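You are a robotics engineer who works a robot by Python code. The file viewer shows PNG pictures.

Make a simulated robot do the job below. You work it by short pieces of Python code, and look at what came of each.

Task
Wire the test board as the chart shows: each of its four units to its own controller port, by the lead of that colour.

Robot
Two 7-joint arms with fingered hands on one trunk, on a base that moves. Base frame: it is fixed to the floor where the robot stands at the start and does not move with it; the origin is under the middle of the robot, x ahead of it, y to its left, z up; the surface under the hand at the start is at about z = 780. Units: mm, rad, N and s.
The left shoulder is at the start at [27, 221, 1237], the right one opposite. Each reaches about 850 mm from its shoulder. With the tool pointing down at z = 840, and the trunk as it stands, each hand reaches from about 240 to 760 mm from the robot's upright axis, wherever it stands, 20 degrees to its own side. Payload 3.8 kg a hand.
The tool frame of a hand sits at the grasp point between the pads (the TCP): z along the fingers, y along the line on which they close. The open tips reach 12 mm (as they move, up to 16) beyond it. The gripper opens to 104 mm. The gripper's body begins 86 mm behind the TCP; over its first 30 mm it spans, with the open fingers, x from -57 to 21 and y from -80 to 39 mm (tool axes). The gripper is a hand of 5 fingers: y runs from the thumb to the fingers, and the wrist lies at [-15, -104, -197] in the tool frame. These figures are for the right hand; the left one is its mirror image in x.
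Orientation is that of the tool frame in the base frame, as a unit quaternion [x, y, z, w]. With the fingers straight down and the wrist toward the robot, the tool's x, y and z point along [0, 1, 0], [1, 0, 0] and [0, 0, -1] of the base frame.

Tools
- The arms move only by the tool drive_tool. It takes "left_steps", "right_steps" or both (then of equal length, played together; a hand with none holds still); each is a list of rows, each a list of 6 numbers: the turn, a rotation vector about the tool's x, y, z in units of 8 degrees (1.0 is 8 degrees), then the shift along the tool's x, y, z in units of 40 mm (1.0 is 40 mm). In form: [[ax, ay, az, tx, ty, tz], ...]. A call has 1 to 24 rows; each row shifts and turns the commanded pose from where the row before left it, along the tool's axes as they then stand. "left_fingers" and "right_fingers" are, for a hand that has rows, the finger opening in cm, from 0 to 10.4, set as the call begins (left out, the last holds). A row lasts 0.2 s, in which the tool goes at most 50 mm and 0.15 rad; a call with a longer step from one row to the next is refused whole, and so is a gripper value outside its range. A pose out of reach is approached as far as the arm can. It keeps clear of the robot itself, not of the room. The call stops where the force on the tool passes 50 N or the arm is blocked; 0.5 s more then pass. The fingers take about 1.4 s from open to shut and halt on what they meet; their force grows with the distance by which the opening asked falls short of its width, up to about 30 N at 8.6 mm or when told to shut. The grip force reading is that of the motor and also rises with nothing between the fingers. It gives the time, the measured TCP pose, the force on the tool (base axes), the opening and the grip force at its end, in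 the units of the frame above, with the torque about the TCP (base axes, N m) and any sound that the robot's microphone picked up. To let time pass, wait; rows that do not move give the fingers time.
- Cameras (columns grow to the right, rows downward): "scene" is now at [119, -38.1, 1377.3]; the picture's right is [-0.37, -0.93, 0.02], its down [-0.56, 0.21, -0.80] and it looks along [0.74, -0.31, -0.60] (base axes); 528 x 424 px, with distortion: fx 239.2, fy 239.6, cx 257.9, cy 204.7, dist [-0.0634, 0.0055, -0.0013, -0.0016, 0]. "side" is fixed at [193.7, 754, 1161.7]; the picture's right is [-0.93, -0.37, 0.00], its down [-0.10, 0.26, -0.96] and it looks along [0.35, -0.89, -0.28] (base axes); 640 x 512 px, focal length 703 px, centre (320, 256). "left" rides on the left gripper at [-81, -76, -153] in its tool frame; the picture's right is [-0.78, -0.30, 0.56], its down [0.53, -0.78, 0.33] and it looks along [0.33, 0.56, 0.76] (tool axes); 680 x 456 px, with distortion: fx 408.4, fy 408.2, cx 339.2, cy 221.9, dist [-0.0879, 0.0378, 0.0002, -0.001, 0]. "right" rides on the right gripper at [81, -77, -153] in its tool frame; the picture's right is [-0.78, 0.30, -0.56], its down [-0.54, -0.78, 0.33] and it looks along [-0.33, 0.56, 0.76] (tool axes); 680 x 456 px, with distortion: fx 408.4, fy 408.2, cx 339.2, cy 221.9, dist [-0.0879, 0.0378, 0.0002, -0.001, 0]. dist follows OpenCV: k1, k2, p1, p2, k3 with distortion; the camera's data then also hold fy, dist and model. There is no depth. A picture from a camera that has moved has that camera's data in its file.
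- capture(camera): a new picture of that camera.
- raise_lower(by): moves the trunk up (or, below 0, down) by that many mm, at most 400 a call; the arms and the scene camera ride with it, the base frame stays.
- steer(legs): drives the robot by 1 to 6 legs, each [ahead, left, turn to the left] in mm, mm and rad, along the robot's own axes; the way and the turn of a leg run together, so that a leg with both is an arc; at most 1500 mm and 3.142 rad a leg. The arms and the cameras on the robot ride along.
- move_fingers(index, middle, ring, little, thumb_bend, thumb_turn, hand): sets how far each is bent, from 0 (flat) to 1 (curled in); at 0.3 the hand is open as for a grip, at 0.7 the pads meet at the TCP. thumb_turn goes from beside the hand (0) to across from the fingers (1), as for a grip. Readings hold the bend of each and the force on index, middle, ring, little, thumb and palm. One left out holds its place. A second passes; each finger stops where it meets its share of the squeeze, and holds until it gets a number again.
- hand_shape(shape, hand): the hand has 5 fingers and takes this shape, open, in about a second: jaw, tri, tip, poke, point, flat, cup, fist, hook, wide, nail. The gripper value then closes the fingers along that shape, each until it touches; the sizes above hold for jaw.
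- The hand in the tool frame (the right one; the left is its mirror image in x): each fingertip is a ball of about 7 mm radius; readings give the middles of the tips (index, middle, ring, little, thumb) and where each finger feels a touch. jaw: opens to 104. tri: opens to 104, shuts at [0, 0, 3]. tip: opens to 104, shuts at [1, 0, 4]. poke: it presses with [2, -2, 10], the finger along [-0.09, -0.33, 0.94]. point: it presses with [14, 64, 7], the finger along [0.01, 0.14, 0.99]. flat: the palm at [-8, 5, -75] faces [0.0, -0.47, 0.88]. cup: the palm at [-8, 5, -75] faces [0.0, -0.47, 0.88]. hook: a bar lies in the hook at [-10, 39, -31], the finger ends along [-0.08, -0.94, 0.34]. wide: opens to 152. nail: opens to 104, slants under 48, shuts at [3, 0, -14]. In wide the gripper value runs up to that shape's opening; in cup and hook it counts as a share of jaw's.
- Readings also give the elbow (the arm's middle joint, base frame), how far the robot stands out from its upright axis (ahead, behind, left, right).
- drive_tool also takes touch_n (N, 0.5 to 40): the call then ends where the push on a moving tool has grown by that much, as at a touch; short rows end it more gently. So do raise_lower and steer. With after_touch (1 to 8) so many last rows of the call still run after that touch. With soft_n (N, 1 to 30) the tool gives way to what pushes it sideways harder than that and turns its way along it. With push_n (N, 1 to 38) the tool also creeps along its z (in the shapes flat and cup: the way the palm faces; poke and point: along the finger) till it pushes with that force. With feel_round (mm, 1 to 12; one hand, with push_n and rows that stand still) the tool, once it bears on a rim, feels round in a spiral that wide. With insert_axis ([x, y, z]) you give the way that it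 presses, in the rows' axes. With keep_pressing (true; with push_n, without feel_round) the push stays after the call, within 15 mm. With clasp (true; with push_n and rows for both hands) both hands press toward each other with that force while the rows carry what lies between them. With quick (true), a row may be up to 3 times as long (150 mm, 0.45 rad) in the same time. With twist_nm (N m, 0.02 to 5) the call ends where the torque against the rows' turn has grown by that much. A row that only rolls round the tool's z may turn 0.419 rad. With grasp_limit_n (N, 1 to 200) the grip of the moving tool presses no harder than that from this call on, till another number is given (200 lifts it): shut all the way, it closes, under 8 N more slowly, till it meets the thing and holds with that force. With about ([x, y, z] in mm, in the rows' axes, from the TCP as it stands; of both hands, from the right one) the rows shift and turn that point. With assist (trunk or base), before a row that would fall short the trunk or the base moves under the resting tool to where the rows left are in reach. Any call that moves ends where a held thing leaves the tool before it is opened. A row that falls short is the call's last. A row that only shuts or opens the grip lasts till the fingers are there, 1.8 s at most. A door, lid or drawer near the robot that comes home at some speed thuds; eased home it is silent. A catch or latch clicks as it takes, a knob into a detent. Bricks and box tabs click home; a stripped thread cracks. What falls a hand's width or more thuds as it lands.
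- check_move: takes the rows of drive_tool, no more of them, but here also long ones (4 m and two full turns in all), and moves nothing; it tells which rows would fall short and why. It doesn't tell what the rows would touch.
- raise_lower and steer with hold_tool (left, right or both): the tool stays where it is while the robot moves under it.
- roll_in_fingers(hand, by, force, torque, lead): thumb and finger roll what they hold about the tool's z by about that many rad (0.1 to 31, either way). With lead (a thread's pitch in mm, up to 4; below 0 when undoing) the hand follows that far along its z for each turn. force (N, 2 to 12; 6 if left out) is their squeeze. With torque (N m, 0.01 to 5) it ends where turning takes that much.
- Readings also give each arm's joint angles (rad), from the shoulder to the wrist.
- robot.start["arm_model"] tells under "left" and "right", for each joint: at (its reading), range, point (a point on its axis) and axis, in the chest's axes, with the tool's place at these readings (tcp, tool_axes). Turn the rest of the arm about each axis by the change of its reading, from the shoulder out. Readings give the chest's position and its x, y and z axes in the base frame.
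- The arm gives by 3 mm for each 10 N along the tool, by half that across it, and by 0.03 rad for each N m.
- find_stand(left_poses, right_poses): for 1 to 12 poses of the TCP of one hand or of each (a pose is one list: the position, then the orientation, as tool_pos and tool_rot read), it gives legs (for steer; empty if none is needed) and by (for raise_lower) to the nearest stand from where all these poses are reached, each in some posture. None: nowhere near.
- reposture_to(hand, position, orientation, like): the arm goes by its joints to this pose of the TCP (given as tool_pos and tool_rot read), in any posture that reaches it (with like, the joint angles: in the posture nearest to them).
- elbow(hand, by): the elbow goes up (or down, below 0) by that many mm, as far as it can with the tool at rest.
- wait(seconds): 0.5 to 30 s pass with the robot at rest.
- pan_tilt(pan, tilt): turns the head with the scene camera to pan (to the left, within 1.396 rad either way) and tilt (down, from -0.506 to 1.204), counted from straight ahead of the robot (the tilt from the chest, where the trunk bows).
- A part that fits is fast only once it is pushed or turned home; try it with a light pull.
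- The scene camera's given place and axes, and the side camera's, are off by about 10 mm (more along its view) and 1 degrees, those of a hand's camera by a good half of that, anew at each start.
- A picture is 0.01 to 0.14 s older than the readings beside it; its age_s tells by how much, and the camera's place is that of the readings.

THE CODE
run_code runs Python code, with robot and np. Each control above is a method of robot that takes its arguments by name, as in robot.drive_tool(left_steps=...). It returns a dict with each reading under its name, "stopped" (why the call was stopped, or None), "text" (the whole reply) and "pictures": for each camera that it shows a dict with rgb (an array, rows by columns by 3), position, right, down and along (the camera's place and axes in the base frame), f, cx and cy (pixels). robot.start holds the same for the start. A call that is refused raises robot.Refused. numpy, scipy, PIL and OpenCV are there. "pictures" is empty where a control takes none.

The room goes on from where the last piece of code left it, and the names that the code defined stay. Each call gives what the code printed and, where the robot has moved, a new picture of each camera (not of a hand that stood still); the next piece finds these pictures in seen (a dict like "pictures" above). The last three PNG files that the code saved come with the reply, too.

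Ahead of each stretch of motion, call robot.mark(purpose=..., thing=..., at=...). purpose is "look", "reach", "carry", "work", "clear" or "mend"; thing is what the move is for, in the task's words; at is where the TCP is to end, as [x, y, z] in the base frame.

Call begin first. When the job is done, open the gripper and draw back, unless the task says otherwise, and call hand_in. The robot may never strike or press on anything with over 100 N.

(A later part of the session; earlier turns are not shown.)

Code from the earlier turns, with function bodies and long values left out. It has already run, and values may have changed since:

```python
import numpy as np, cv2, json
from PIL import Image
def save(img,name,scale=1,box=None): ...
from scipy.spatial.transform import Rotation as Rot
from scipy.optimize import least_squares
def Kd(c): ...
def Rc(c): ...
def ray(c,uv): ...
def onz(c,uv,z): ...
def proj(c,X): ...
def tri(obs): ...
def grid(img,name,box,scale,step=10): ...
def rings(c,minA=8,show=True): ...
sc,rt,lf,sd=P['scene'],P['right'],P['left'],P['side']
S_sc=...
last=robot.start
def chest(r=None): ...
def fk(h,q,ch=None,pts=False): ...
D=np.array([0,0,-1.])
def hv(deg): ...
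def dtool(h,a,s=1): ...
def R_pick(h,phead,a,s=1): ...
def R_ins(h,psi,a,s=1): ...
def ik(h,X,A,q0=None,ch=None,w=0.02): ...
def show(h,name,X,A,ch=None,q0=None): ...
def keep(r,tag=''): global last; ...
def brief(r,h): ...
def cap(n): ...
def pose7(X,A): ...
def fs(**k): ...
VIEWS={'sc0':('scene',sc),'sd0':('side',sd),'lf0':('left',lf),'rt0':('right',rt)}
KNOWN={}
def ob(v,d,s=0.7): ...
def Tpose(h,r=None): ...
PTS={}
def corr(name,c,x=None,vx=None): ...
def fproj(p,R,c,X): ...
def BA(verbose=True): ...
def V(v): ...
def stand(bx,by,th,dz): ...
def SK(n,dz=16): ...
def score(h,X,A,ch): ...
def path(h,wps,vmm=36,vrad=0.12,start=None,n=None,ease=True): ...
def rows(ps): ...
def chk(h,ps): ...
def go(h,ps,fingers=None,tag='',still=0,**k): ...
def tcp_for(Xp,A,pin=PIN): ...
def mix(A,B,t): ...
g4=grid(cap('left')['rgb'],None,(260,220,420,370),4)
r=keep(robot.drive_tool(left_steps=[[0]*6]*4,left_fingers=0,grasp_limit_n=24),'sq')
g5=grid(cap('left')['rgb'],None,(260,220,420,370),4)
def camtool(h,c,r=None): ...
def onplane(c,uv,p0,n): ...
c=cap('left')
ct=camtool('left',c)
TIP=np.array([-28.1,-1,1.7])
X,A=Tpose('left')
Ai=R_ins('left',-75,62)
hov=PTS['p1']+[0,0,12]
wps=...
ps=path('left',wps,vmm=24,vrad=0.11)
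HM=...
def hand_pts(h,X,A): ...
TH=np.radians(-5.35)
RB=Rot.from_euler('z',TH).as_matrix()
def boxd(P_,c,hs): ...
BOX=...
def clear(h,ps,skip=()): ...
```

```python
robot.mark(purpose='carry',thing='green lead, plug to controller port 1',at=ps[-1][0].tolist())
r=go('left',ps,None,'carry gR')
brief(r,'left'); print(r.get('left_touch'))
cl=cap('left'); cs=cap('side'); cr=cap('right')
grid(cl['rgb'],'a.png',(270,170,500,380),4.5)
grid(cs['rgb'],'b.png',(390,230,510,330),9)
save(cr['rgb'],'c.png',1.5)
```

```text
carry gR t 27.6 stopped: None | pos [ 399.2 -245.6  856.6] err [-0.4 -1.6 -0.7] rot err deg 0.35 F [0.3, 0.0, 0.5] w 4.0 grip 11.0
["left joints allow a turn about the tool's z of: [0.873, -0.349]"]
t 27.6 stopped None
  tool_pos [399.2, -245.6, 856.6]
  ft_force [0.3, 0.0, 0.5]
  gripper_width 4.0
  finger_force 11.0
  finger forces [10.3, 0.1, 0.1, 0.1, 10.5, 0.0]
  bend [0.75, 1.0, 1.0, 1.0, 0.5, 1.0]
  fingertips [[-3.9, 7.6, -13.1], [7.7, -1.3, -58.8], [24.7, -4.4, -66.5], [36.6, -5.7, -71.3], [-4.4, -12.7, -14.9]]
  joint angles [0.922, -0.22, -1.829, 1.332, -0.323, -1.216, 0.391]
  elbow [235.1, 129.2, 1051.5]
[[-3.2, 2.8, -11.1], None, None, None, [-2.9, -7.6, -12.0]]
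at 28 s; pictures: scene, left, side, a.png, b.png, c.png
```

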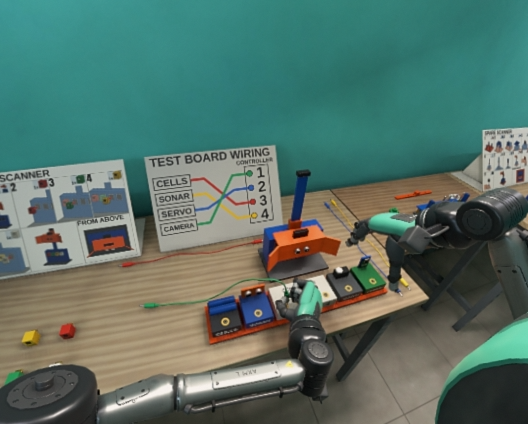

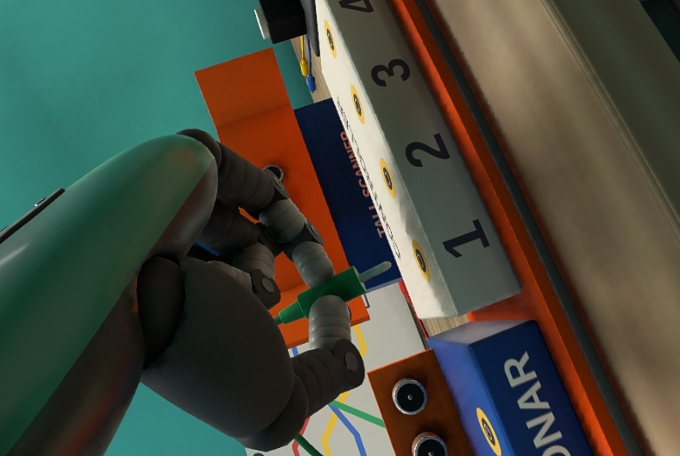

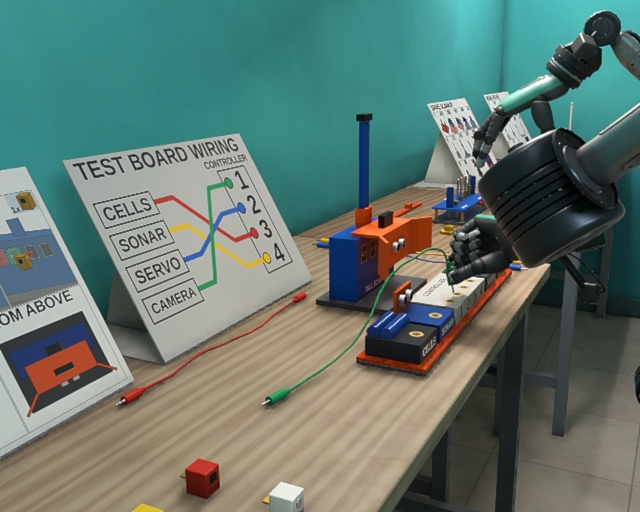

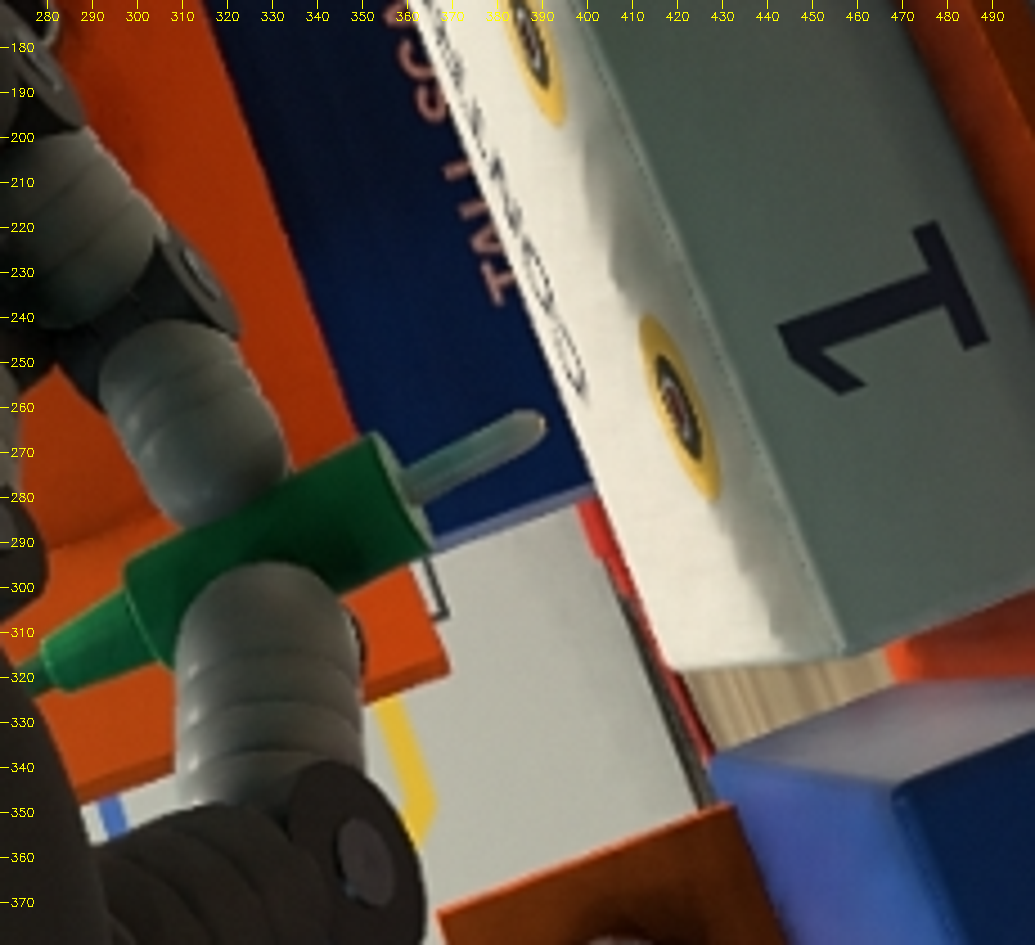

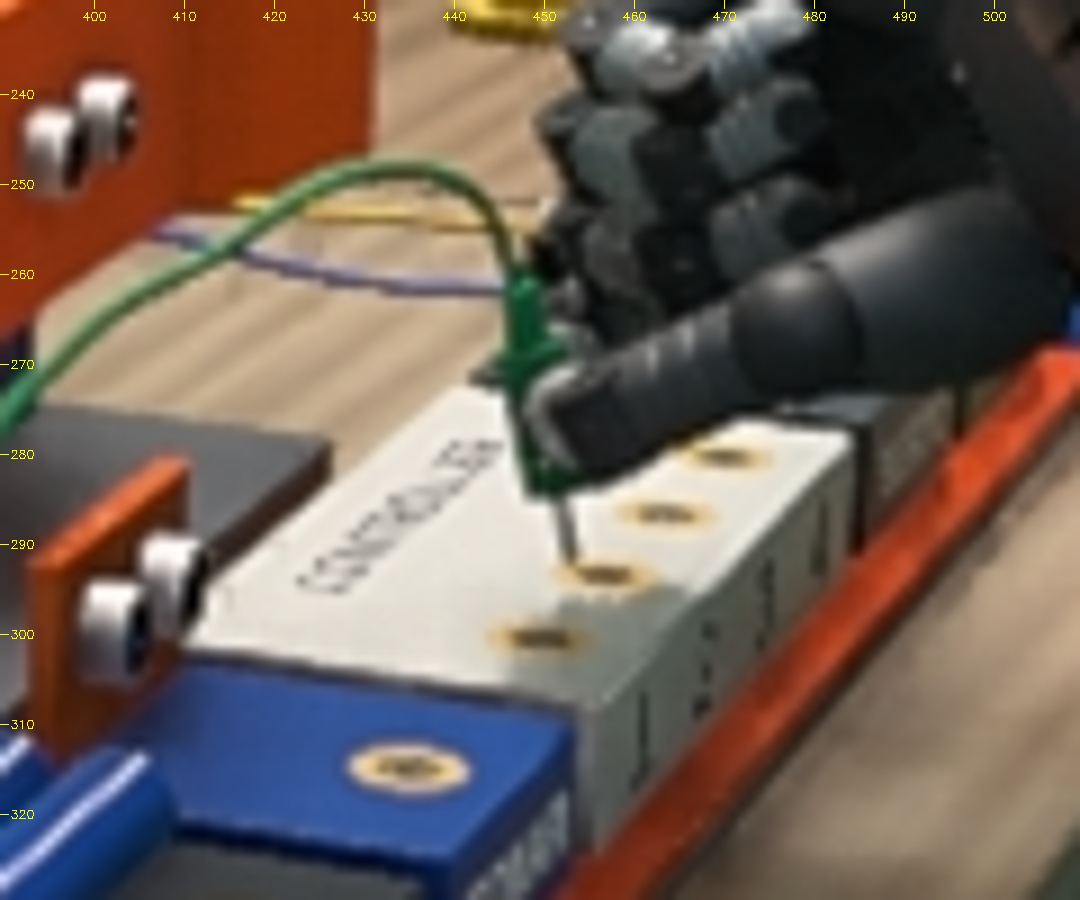

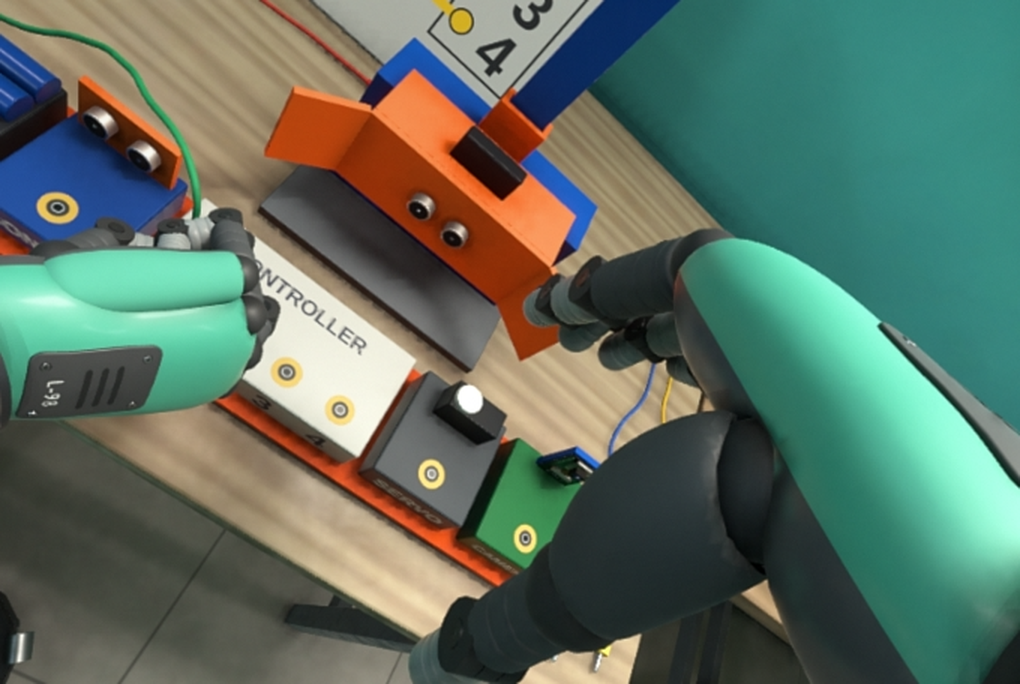

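```python
def ring(c,cc,name,dbg=False):
    P0=PTS[name]; ang=np.linspace(0,2*np.pi,24,endpoint=False)
    uv=proj(cc,P0+np.c_[np.cos(ang),np.sin(ang),0*ang]*13)
    x0,y0=np.floor(uv.min(0)-4).astype(int); x1,y1=np.ceil(uv.max(0)+4).astype(int)
    H,W=c['rgb'].shape[:2]
    if x0<0 or y0<0 or x1>W or y1>H: return None
    s=4; im=cv2.resize(c['rgb'][y0:y1,x0:x1].astype(np.uint8),None,fx=s,fy=s,interpolation=cv2.INTER_CUBIC)
    hsv=cv2.cvtColor(im,cv2.COLOR_RGB2HSV)
    m=((hsv[...,0]>=17)&(hsv[...,0]<=36)&(hsv[...,1]>80)&(hsv[...,2]>70)).astype(np.uint8)
    n,l,st,ce=cv2.connectedComponentsWithStats(m)
    if n<2: return None
    keepi=[i for i in range(1,n) if st[i,4]>0.25*st[1:,4].max()]
    pts=np.argwhere(np.isin(l,keepi))[:,::-1].astype(np.float32)
    hull=cv2.convexHull(pts)[:,0]; hull=(hull+0.5)/s-0.5+[x0,y0]
    W3=np.array([onz(cc,p,P0[2]) for p in hull])[:,:2].astype(np.float32)
    M=cv2.moments(W3); cen=np.array([M['m10']/M['m00'],M['m01']/M['m00'],P0[2]]); rad=np.sqrt(abs(M['m00'])/np.pi)
    return proj(cc,cen)[0],rad,cen-P0
Lc=corr('left',cl)
for n in ['p1','p2','p3','p4','sonar']: print(n,proj(Lc,PTS[n]),ring(cl,Lc,n))
for n in ['p1','p2','p3','p4','sonar']: print(n,ring(rt,V('rt0'),n))
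```

```text
p1 [[422.8 255.2]] (array([420.4, 260.2]), np.float64(9.926991705050343), array([7.9, 0.2, 0. ]))
p2 [[389.3 173.8]] (array([387.2, 177.9]), np.float64(9.907245599459742), array([ 6.8, -1.4,  0. ]))
p3 [[358.8 101.1]] (array([357. , 104.3]), np.float64(9.647941861363249), array([ 6. , -2.7,  0. ]))
p4 [[331.4  36.2]] (array([329.8,  39. ]), np.float64(9.344067756339735), array([ 5.3, -3.5,  0. ]))
sonar [[491.1 424.9]] None
p1 (array([114.7, 193.6]), np.float64(8.93463092752246), array([ 0.1, -0.1,  0. ]))
p2 (array([153.4, 221.5]), np.float64(8.863012493546453), array([ 0.2, -0.1,  0. ]))
p3 (array([190.6, 248. ]), np.float64(8.812025854720984), array([ 0. , -0.1,  0. ]))
p4 (array([226.1, 273.2]), np.float64(8.736358943244797), array([0.1, 0. , 0. ]))
sonar (array([ 38.2, 138.5]), np.float64(8.624950458383239), array([ 0.3, -0. ,  0. ]))
at 28 s; pictures: none, as the robot has not moved
```

```python
VIEWS['lf5']=('left',cl); r5=last
ob('lf5',{n:ring(cl,Lc,n)[0] for n in ['p1','p2','p3','p4']},0.4)
ob('lf5',{'ctlFL':(456.5,315),'ctlBL':(417.5,318)},0.8)
X,A=Tpose('left')
KNOWN['Lidx5']=X+A@np.array([-4.4,8,-13]); KNOWN['Lthb5']=X+A@np.array([-3.8,-12.5,-14.7])
ob('lf5',{'Lidx5':(317.5,271.5),'Lthb5':(329,315)},1.0)
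BA()
for n in S_sc: print(n,PTS[n])
L5=V('lf5'); Sd=V('sd0')
tip,e=tri([(L5,(390.5,263.5)),(Sd,(453.2,292.3))]); print('tip',tip,e,'tool',A.T@(tip-X),'off',tip-PTS['p1'])
re,e=tri([(L5,(280.5,317)),(Sd,(447.4,261))]); print('rel',re,e,'tool',A.T@(re-X))
fr,e=tri([(L5,(359,279)),(Sd,(451.3,283.5))]); print('front',fr,e,'tool',A.T@(fr-X))
d=(tip-re); print(np.linalg.norm(d)); d/=np.linalg.norm(d); print(np.round(d,3).tolist(),np.round(A.T@d,3).tolist())
```

```text
sc0 rms 0.37 []
sd0 rms 0.40 [('ch2BR', [-0.0, 2.1]), ('ctlFL', [1.7, -0.6])]
lf0 rms 0.32 []
rt0 rms 0.33 []
lf1 rms 0.28 []
lf2 rms 0.33 []
lf5 rms 0.25 []
{'scene': [-0.22, -0.02, -0.72, 10.34, -0.96, 10.07], 'side': [0.84, -0.48, 0.45, -0.03, -0.02, -7.59], 'left': [0.03, -0.12, 0.37, 1.71, 1.89, 10.35], 'right': [-0.14, 0.27, -0.33, -1.72, -2.43, 2.62]} {'sock': np.float64(818.9019107929961), 'table': np.float64(780.233360268295)}
cells [401.9 -96.7 818.9]
sonar [ 394.9 -176.9  818.9]
p1 [ 388.8 -246.4  819. ]
p2 [ 385.2 -284.3  819. ]
p3 [ 381.8 -322.3  818.9]
p4 [ 378.2 -360.3  818.8]
servo [ 372.3 -430.2  818.9]
camera [ 364.6 -509.9  818.9]
tip [ 383.9 -248.4  832. ] [0.2, 0.2] tool [-29.   -1.1  -2.2] off [-4.8 -2.  13. ]
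rel [ 393.8 -244.7  881.1] [0.0, 0.0] tool [ 19.3  -2.4 -15.9]
front [ 387.2 -247.4  845.8] [0.2, 0.2] tool [-15.2  -1.3  -5.6]
50.23161736619546
[-0.197, -0.074, -0.978] [-0.962, 0.025, 0.274]
at 28 s; pictures: none, as the robot has not moved
```

```python
def align(A,dworld,frac=1.0):
    ax=np.cross(dworld,D); s=np.linalg.norm(ax)
    return Rot.from_rotvec(ax/max(s,1e-9)*np.arcsin(min(s,1))*frac).as_matrix()@A
TIP=A.T@(tip-X)
A2=align(A,d)
ps=path('left',[(tcp_for(PTS['p1']+[0,0,5],A2,TIP),A2)],n=4)
chk('left',ps); clear('left',ps)
r=go('left',ps,None,'align gR',still=1)
def look2(h,sock,tipguess,s=5):
    global cl,cs
    cl=cap(h); cs=cap('side')
    cc=corr(h,cl); u=proj(cc,tipguess)[0]; x,y=int(u[0]),int(u[1])
    if h=='left': box=(x-125,y-45,x+55,y+75)
    else: box=(x-55,y-45,x+125,y+75)
    im=np.clip((cl['rgb']/255.)**0.7*255,0,255)
    grid(im,'a.png',box,6)
    u2=proj(V('sd0'),tipguess)[0]; x,y=int(u2[0]),int(u2[1])
    grid(cs['rgb'],'b.png',(x-25,y-45,x+30,y+15),14,5)
    print('hand px: tip guess',u,'socket',proj(cc,PTS[sock])[0],'| side px: tip',u2,'socket',proj(V('sd0'),PTS[sock])[0])
X,A=Tpose('left'); look2('left','p1',X+A@TIP)
```

```text
4 rows: every row is in reach
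left fingertips at the last pose, as now bent (base frame): [[388.0, -256.0, 852.0], [346.0, -257.0, 877.0], [343.0, -256.0, 895.0], [342.0, -255.0, 908.0], [381.0, -236.0, 853.0]]
{'board': (23, 4, 1)}
align gR t 29.1 stopped: None | pos [ 398.9 -244.3  853.3] err [0.  1.2 2. ] rot err deg 0.13 F [0.0, -0.3, 0.3] w 3.6 grip 10.6
["left joints allow a turn about the tool's z of: [0.524, -0.175]"]
hand px: tip guess [388.7 264.8] socket [403.2 254.3] | side px: tip [449.4 296.5] socket [449.4 300.6]
at 29 s; pictures: scene, left, side, a.png, b.png
```

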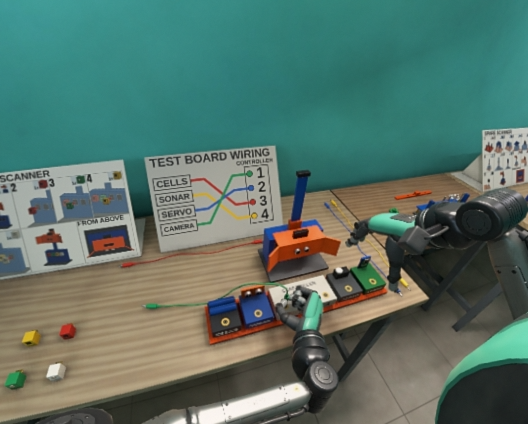

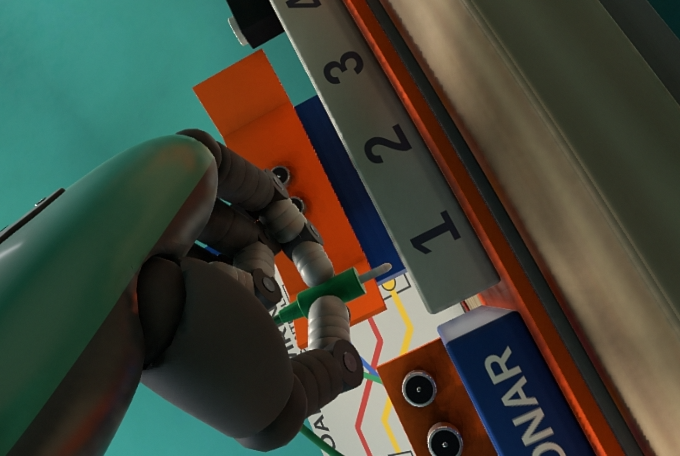

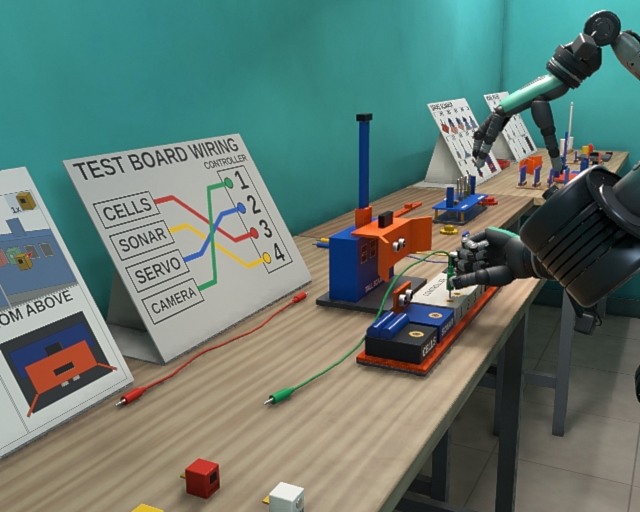

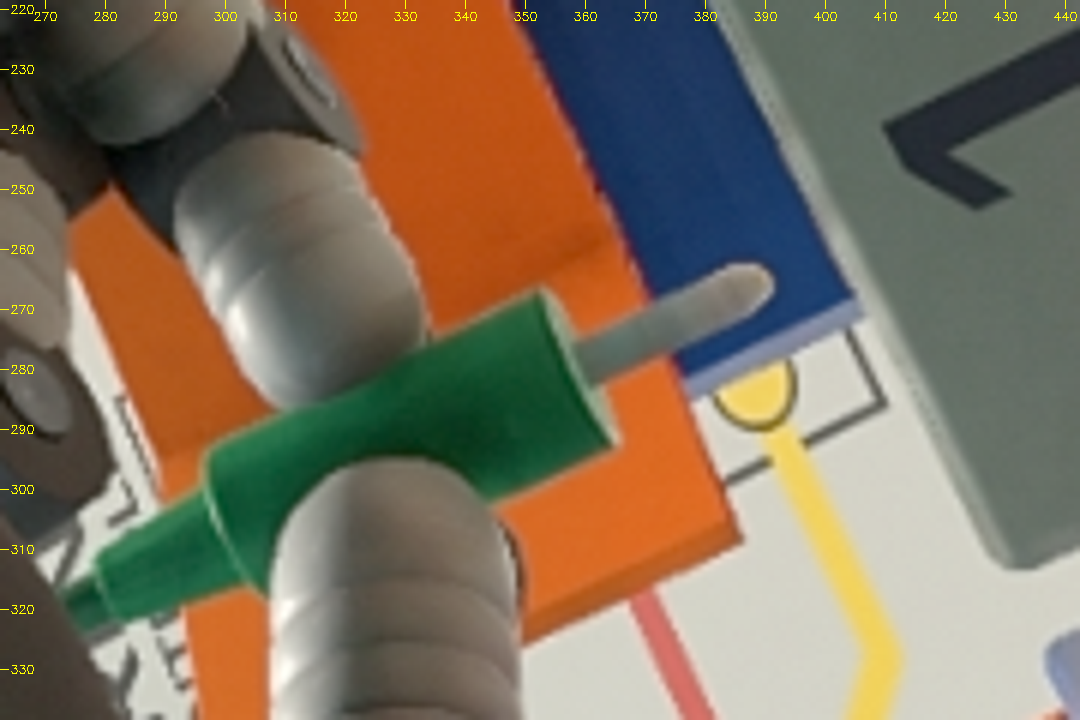

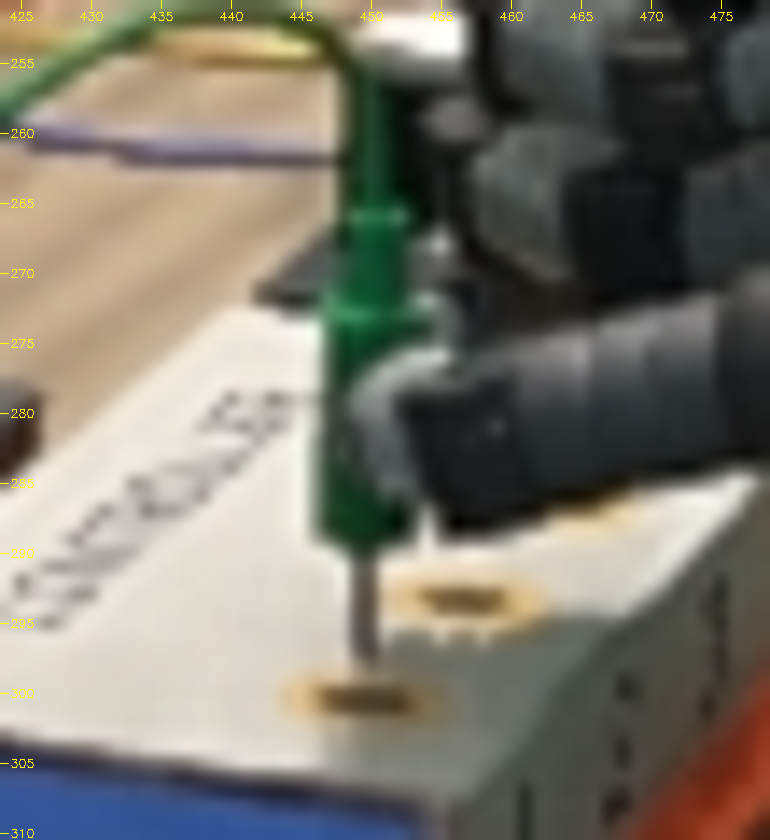

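```python
nrm=RB@np.array([1.,0,0])
p_one=onplane(L5,(442.3,242),PTS['ctlFL'],nrm); p_one2=onplane(L5,(461.5,255),PTS['ctlFL'],nrm); print(p_one,PTS['ctlFL'])
L6=corr('left',cl)
print(proj(L6,[p_one,p_one2,PTS['ctlFL']]),'seen',(409.5,239),(431.5,251),(432,313))
def refit(cc,pts,uvs):
    def f(x):
        d=dict(cc); d['position']=cc['position']+x
        return np.r_[(proj(d,pts)-np.array(uvs)).ravel()/0.6,x/1.2]
    x=least_squares(f,np.zeros(3)).x; d=dict(cc); d['position']=cc['position']+x; print('shift',x,'res',(proj(d,pts)-np.array(uvs)).ravel()); return d
L6=refit(L6,[p_one,p_one2,PTS['ctlFL']],[(409.5,239),(431.5,251),(432,313)])
tip,e=tri([(L6,(391.3,265.2)),(Sd,(449.5,297.6))]); print('off',tip-PTS['p1'],e)
re,e=tri([(L6,(280.5,316.5)),(Sd,(450.3,266))]); d=tip-re; print(np.round(d/np.linalg.norm(d),3).tolist())
```

```text
[ 371.5 -246.8  812.6] [ 374.  -220.3  818.2]
[[415.  236.8]
 [436.3 248.2]
 [435.2 312.4]] seen (409.5, 239) (431.5, 251) (432, 313)
shift [-1.   0.2 -1.6] res [ 1.2 -0.2  0.4 -0.8 -1.4  0.9]
off [-0.2  1.8  4.9] [0.4, 0.4]
[-0.013, 0.013, -1.0]
at 29 s; pictures: none, as the robot has not moved
```

```python
X,A=Tpose('left'); Xh=X.copy()
cx=np.array([0.2,-1.8,0])
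ps=[(X,A)]+[(X+cx+[0,0,-z],A) for z in (1.5,3.5,6,9,12,15)]
robot.mark(purpose='work',thing='green lead, plug into controller port 1',at=(X+cx+[0,0,-19]).tolist())
r=go('left',ps,None,'insert gR',touch_n=4)
print(r['left_finger forces'],r['left_torque'],r.get('left_touch'))
X,A=Tpose('left'); print(X-Xh); look2('left','p1',X+A@TIP)
```

```text
insert gR t 30.9 stopped: stopped in row 6 (left hand): the force on the tool changed by as much as was asked; the commanded pose now lies on the row's line, as far along as the tool got | pos [ 398.5 -246.9  842.1] err [-0.6 -0.8  3.8] rot err deg 0.00 F [0.0, 1.2, -3.7] w 4.0 grip 18.4
["left joints allow a turn about the tool's z of: [0.349, 0.0]", "stopped in row 6 (left hand): the force on the tool changed by as much as was asked; the commanded pose now lies on the row's line, as far along as the tool got"]
[15.7, 0.1, 0.0, 0.0, 16.7, 0.1] [0.06, -0.05, 0.0] [[-2.7, 2.4, -9.9], None, None, None, [-4.2, -7.8, -11.2]]
[ -0.4  -2.6 -11.2]
hand px: tip guess [389.3 262. ] socket [381.5 269.7] | side px: tip [449.7 303. ] socket [449.4 300.6]
at 31 s; pictures: scene, left, side, a.png, b.png
```

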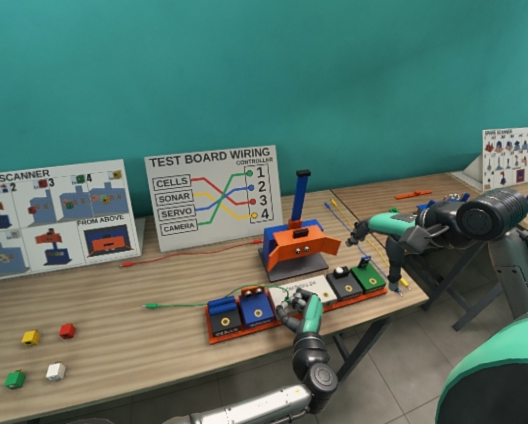

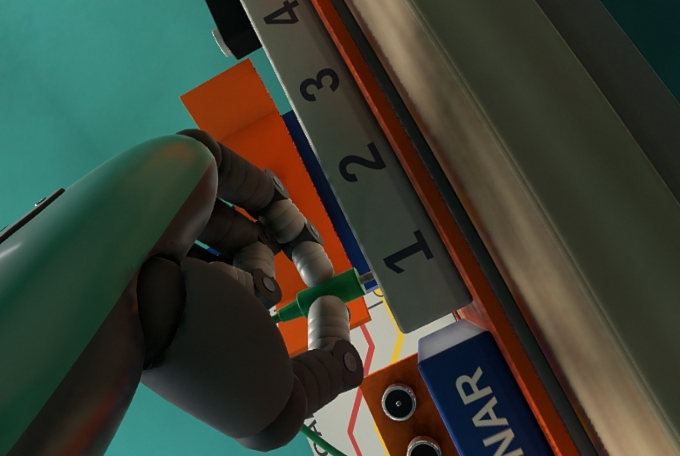

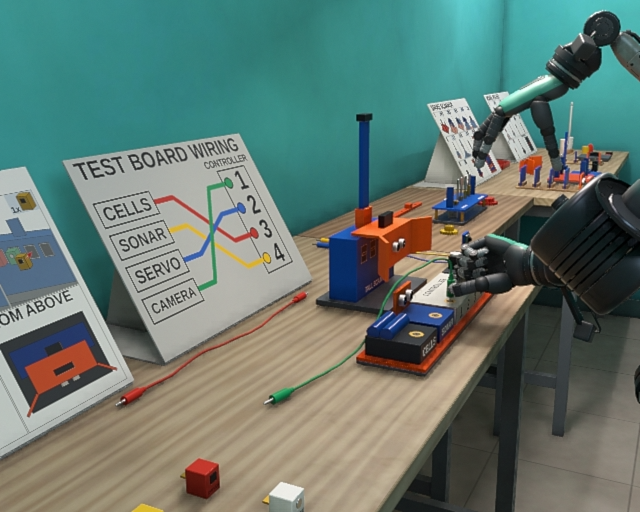

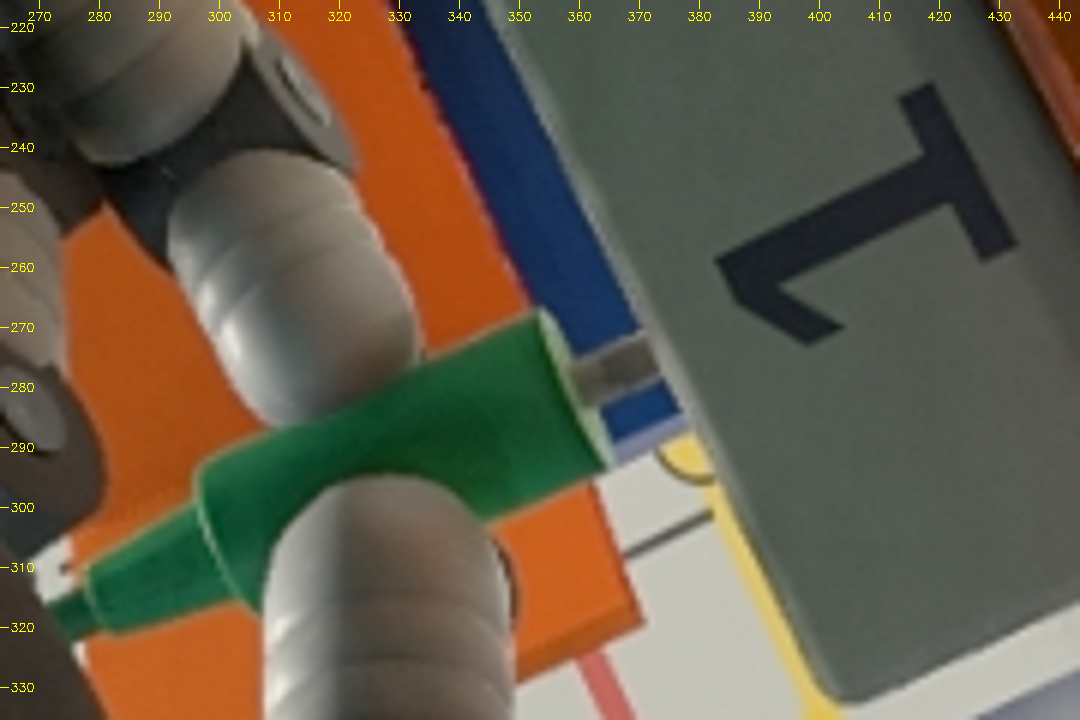

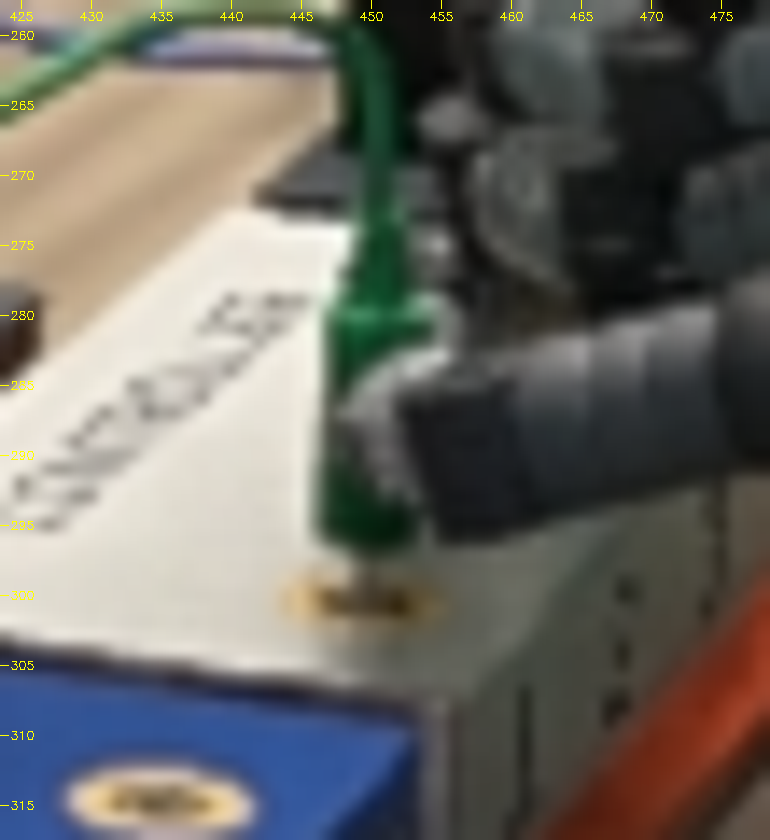

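```python
X,A=Tpose('left'); X1=X.copy()
dn=(A.T@D).tolist()
r=keep(robot.drive_tool(left_steps=[[0]*6]*7,push_n=14,insert_axis=dn),'home')
print(r['stopped'],r['left_ft_force'],r['left_finger forces'],r['left_gripper_width'],r['text'].split('\n')[-2:])
X,A=Tpose('left'); print(X-X1); look2('left','p1',X+A@TIP)
```

```text
None [0.2, 3.8, 12.6] [21.2, 0.0, 0.0, 0.1, 23.7, 0.1] 3.3 ['chest axes: [[0.9984, 0.0, -0.0567], [-0.0001, 1.0, -0.001], [0.0567, 0.001, 0.9984]]', 'head pan, tilt: [-0.384, 0.588]']
[ 0.  -0.7 -4.5]
hand px: tip guess [389.2 263.2] socket [372.  277.7] | side px: tip [449.6 305.7] socket [449.4 300.6]
at 32 s; pictures: scene, left, side, a.png, b.png
```

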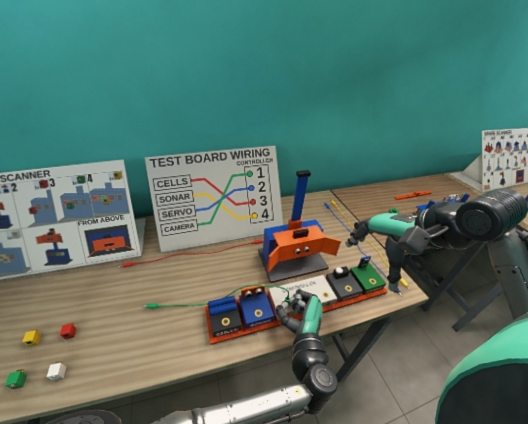

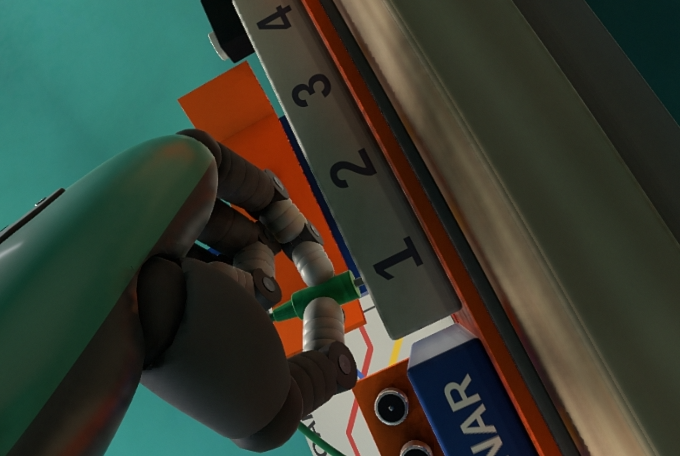

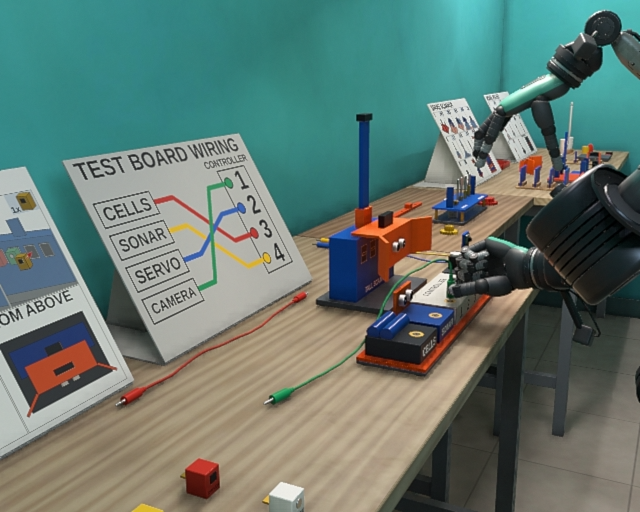

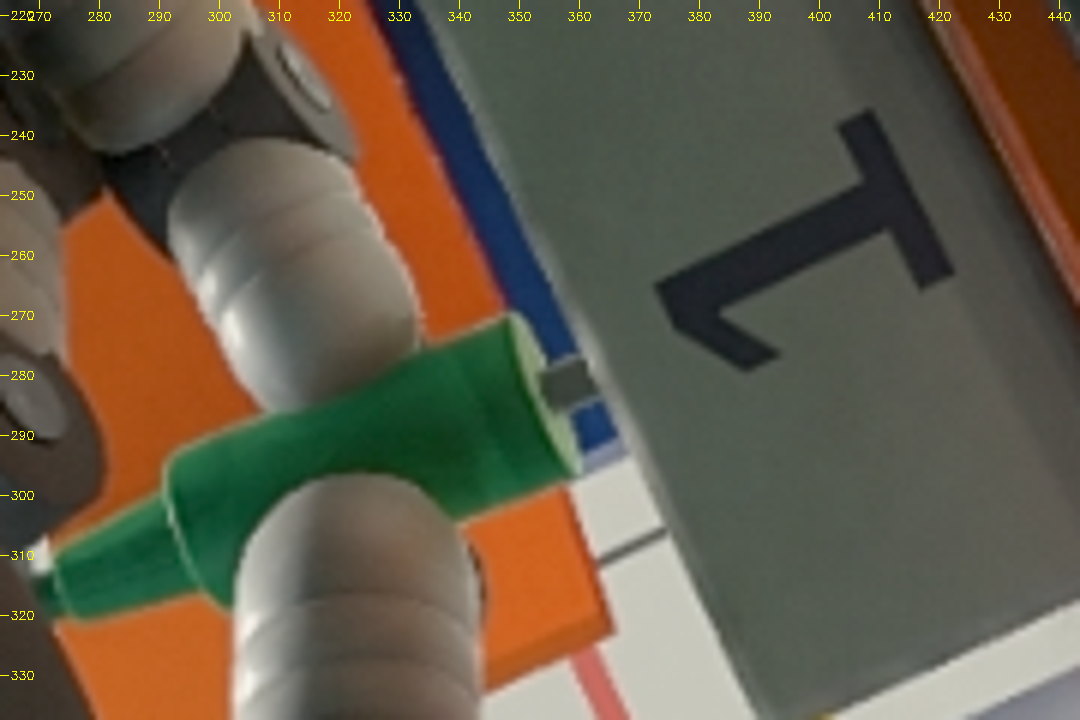

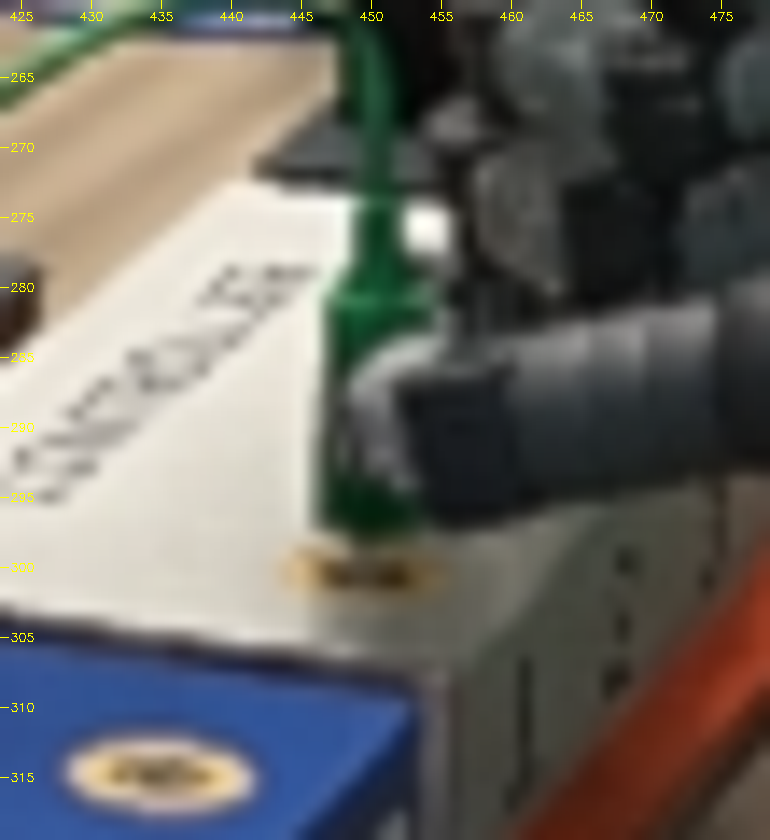

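```python
X,A=Tpose('left'); X1=X.copy()
rw=[[0,0,0]+(A.T@np.array([0,1.6,0])/40).tolist()]+[[0]*6]*7
r=keep(robot.drive_tool(left_steps=rw,push_n=20,insert_axis=dn),'home')
print(r['stopped'],r['left_ft_force'],r['left_finger forces'],r['left_gripper_width'],r.get('left_touch'),r['text'].split('\n')[-2:])
X,A=Tpose('left'); print(X-X1); look2('left','p1',X+A@TIP)
```

```text
None [-0.5, 2.0, 8.9] [22.1, 0.0, 0.1, 0.1, 23.4, 0.1] 3.2 [[-1.7, 3.3, -10.0], None, None, None, [-1.2, -7.3, -10.9]] ['head pan, tilt: [-0.384, 0.588]', 'heard: snap']
[-0.1  1.6 -6.3]
hand px: tip guess [390.6 266.1] socket [357.8 283.8] | side px: tip [449.4 309.9] socket [449.4 300.6]
at 33 s; pictures: scene, left, side, a.png, b.png
```

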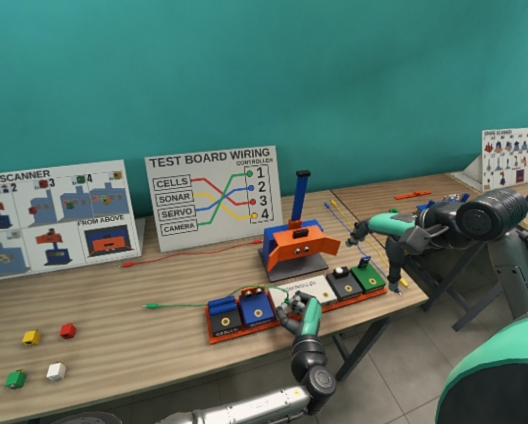

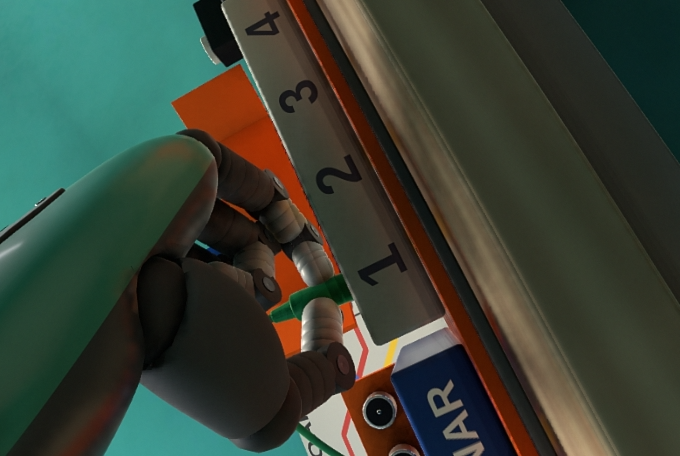

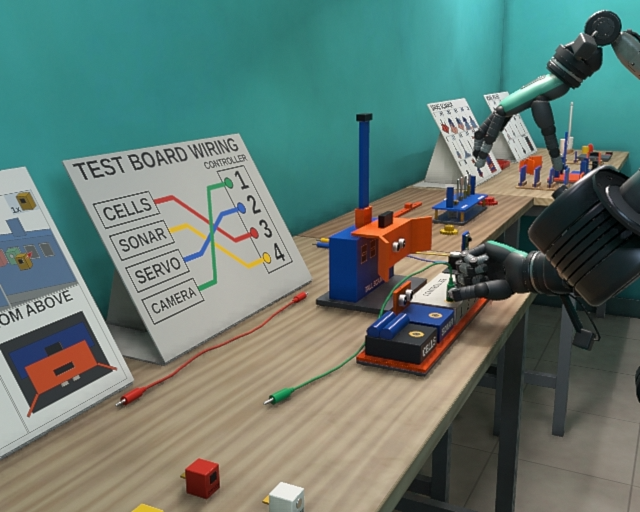

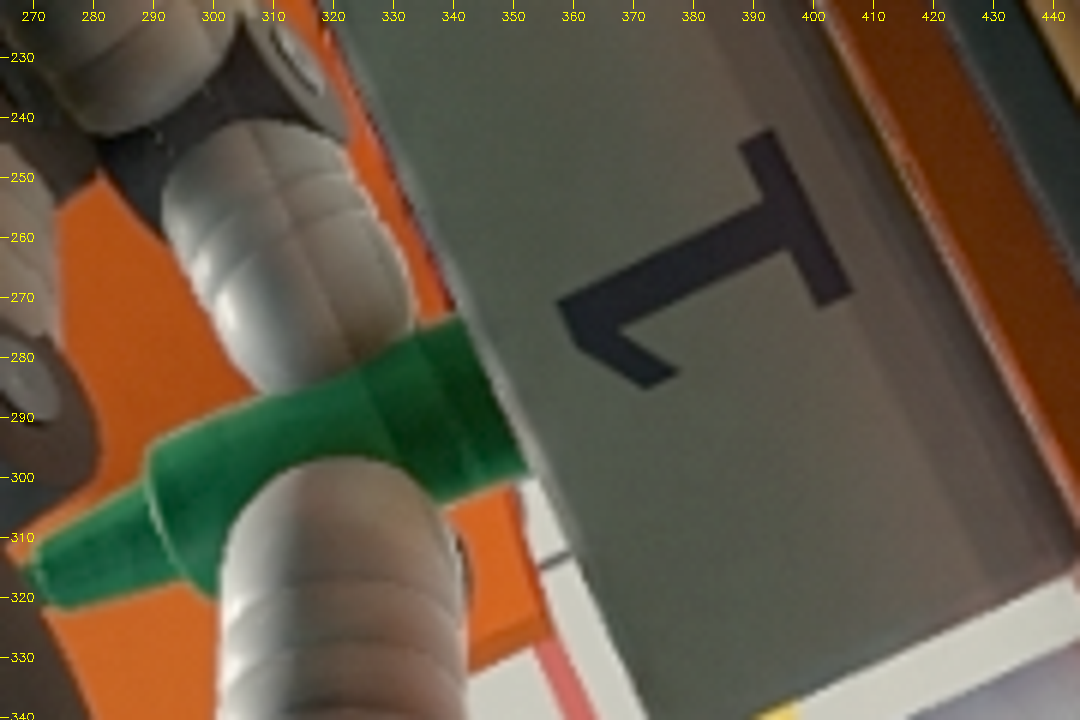

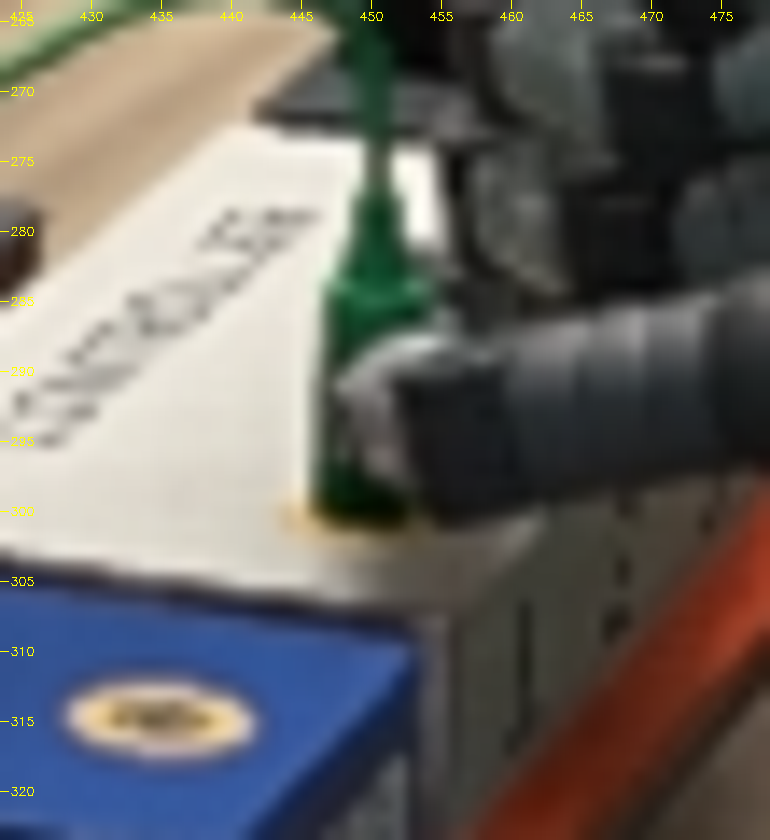

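```python
X,A=Tpose('left'); X1=X.copy()
r=go('left',[(X,A),(X+[0,0,2],A),(X+[0,0,4],A)],None,'pull',still=2)
X,A=Tpose('left'); print(X-X1); look2('left','p1',X+A@TIP)
```

```text
pull t 34.4 stopped: None | pos [ 399.3 -245.8  832.5] err [ 0.9  0.2 -2.8] rot err deg 0.36 F [0.3, 1.0, 4.8] w 3.6 grip 23.9
["left joints allow a turn about the tool's z of: [0.349, 0.0]"]
[0.9 0.2 1.2]
hand px: tip guess [390.9 262.2] socket [360.1 277.9] | side px: tip [448.7 309.2] socket [449.4 300.6]
at 34 s; pictures: scene, side, a.png, b.png
```

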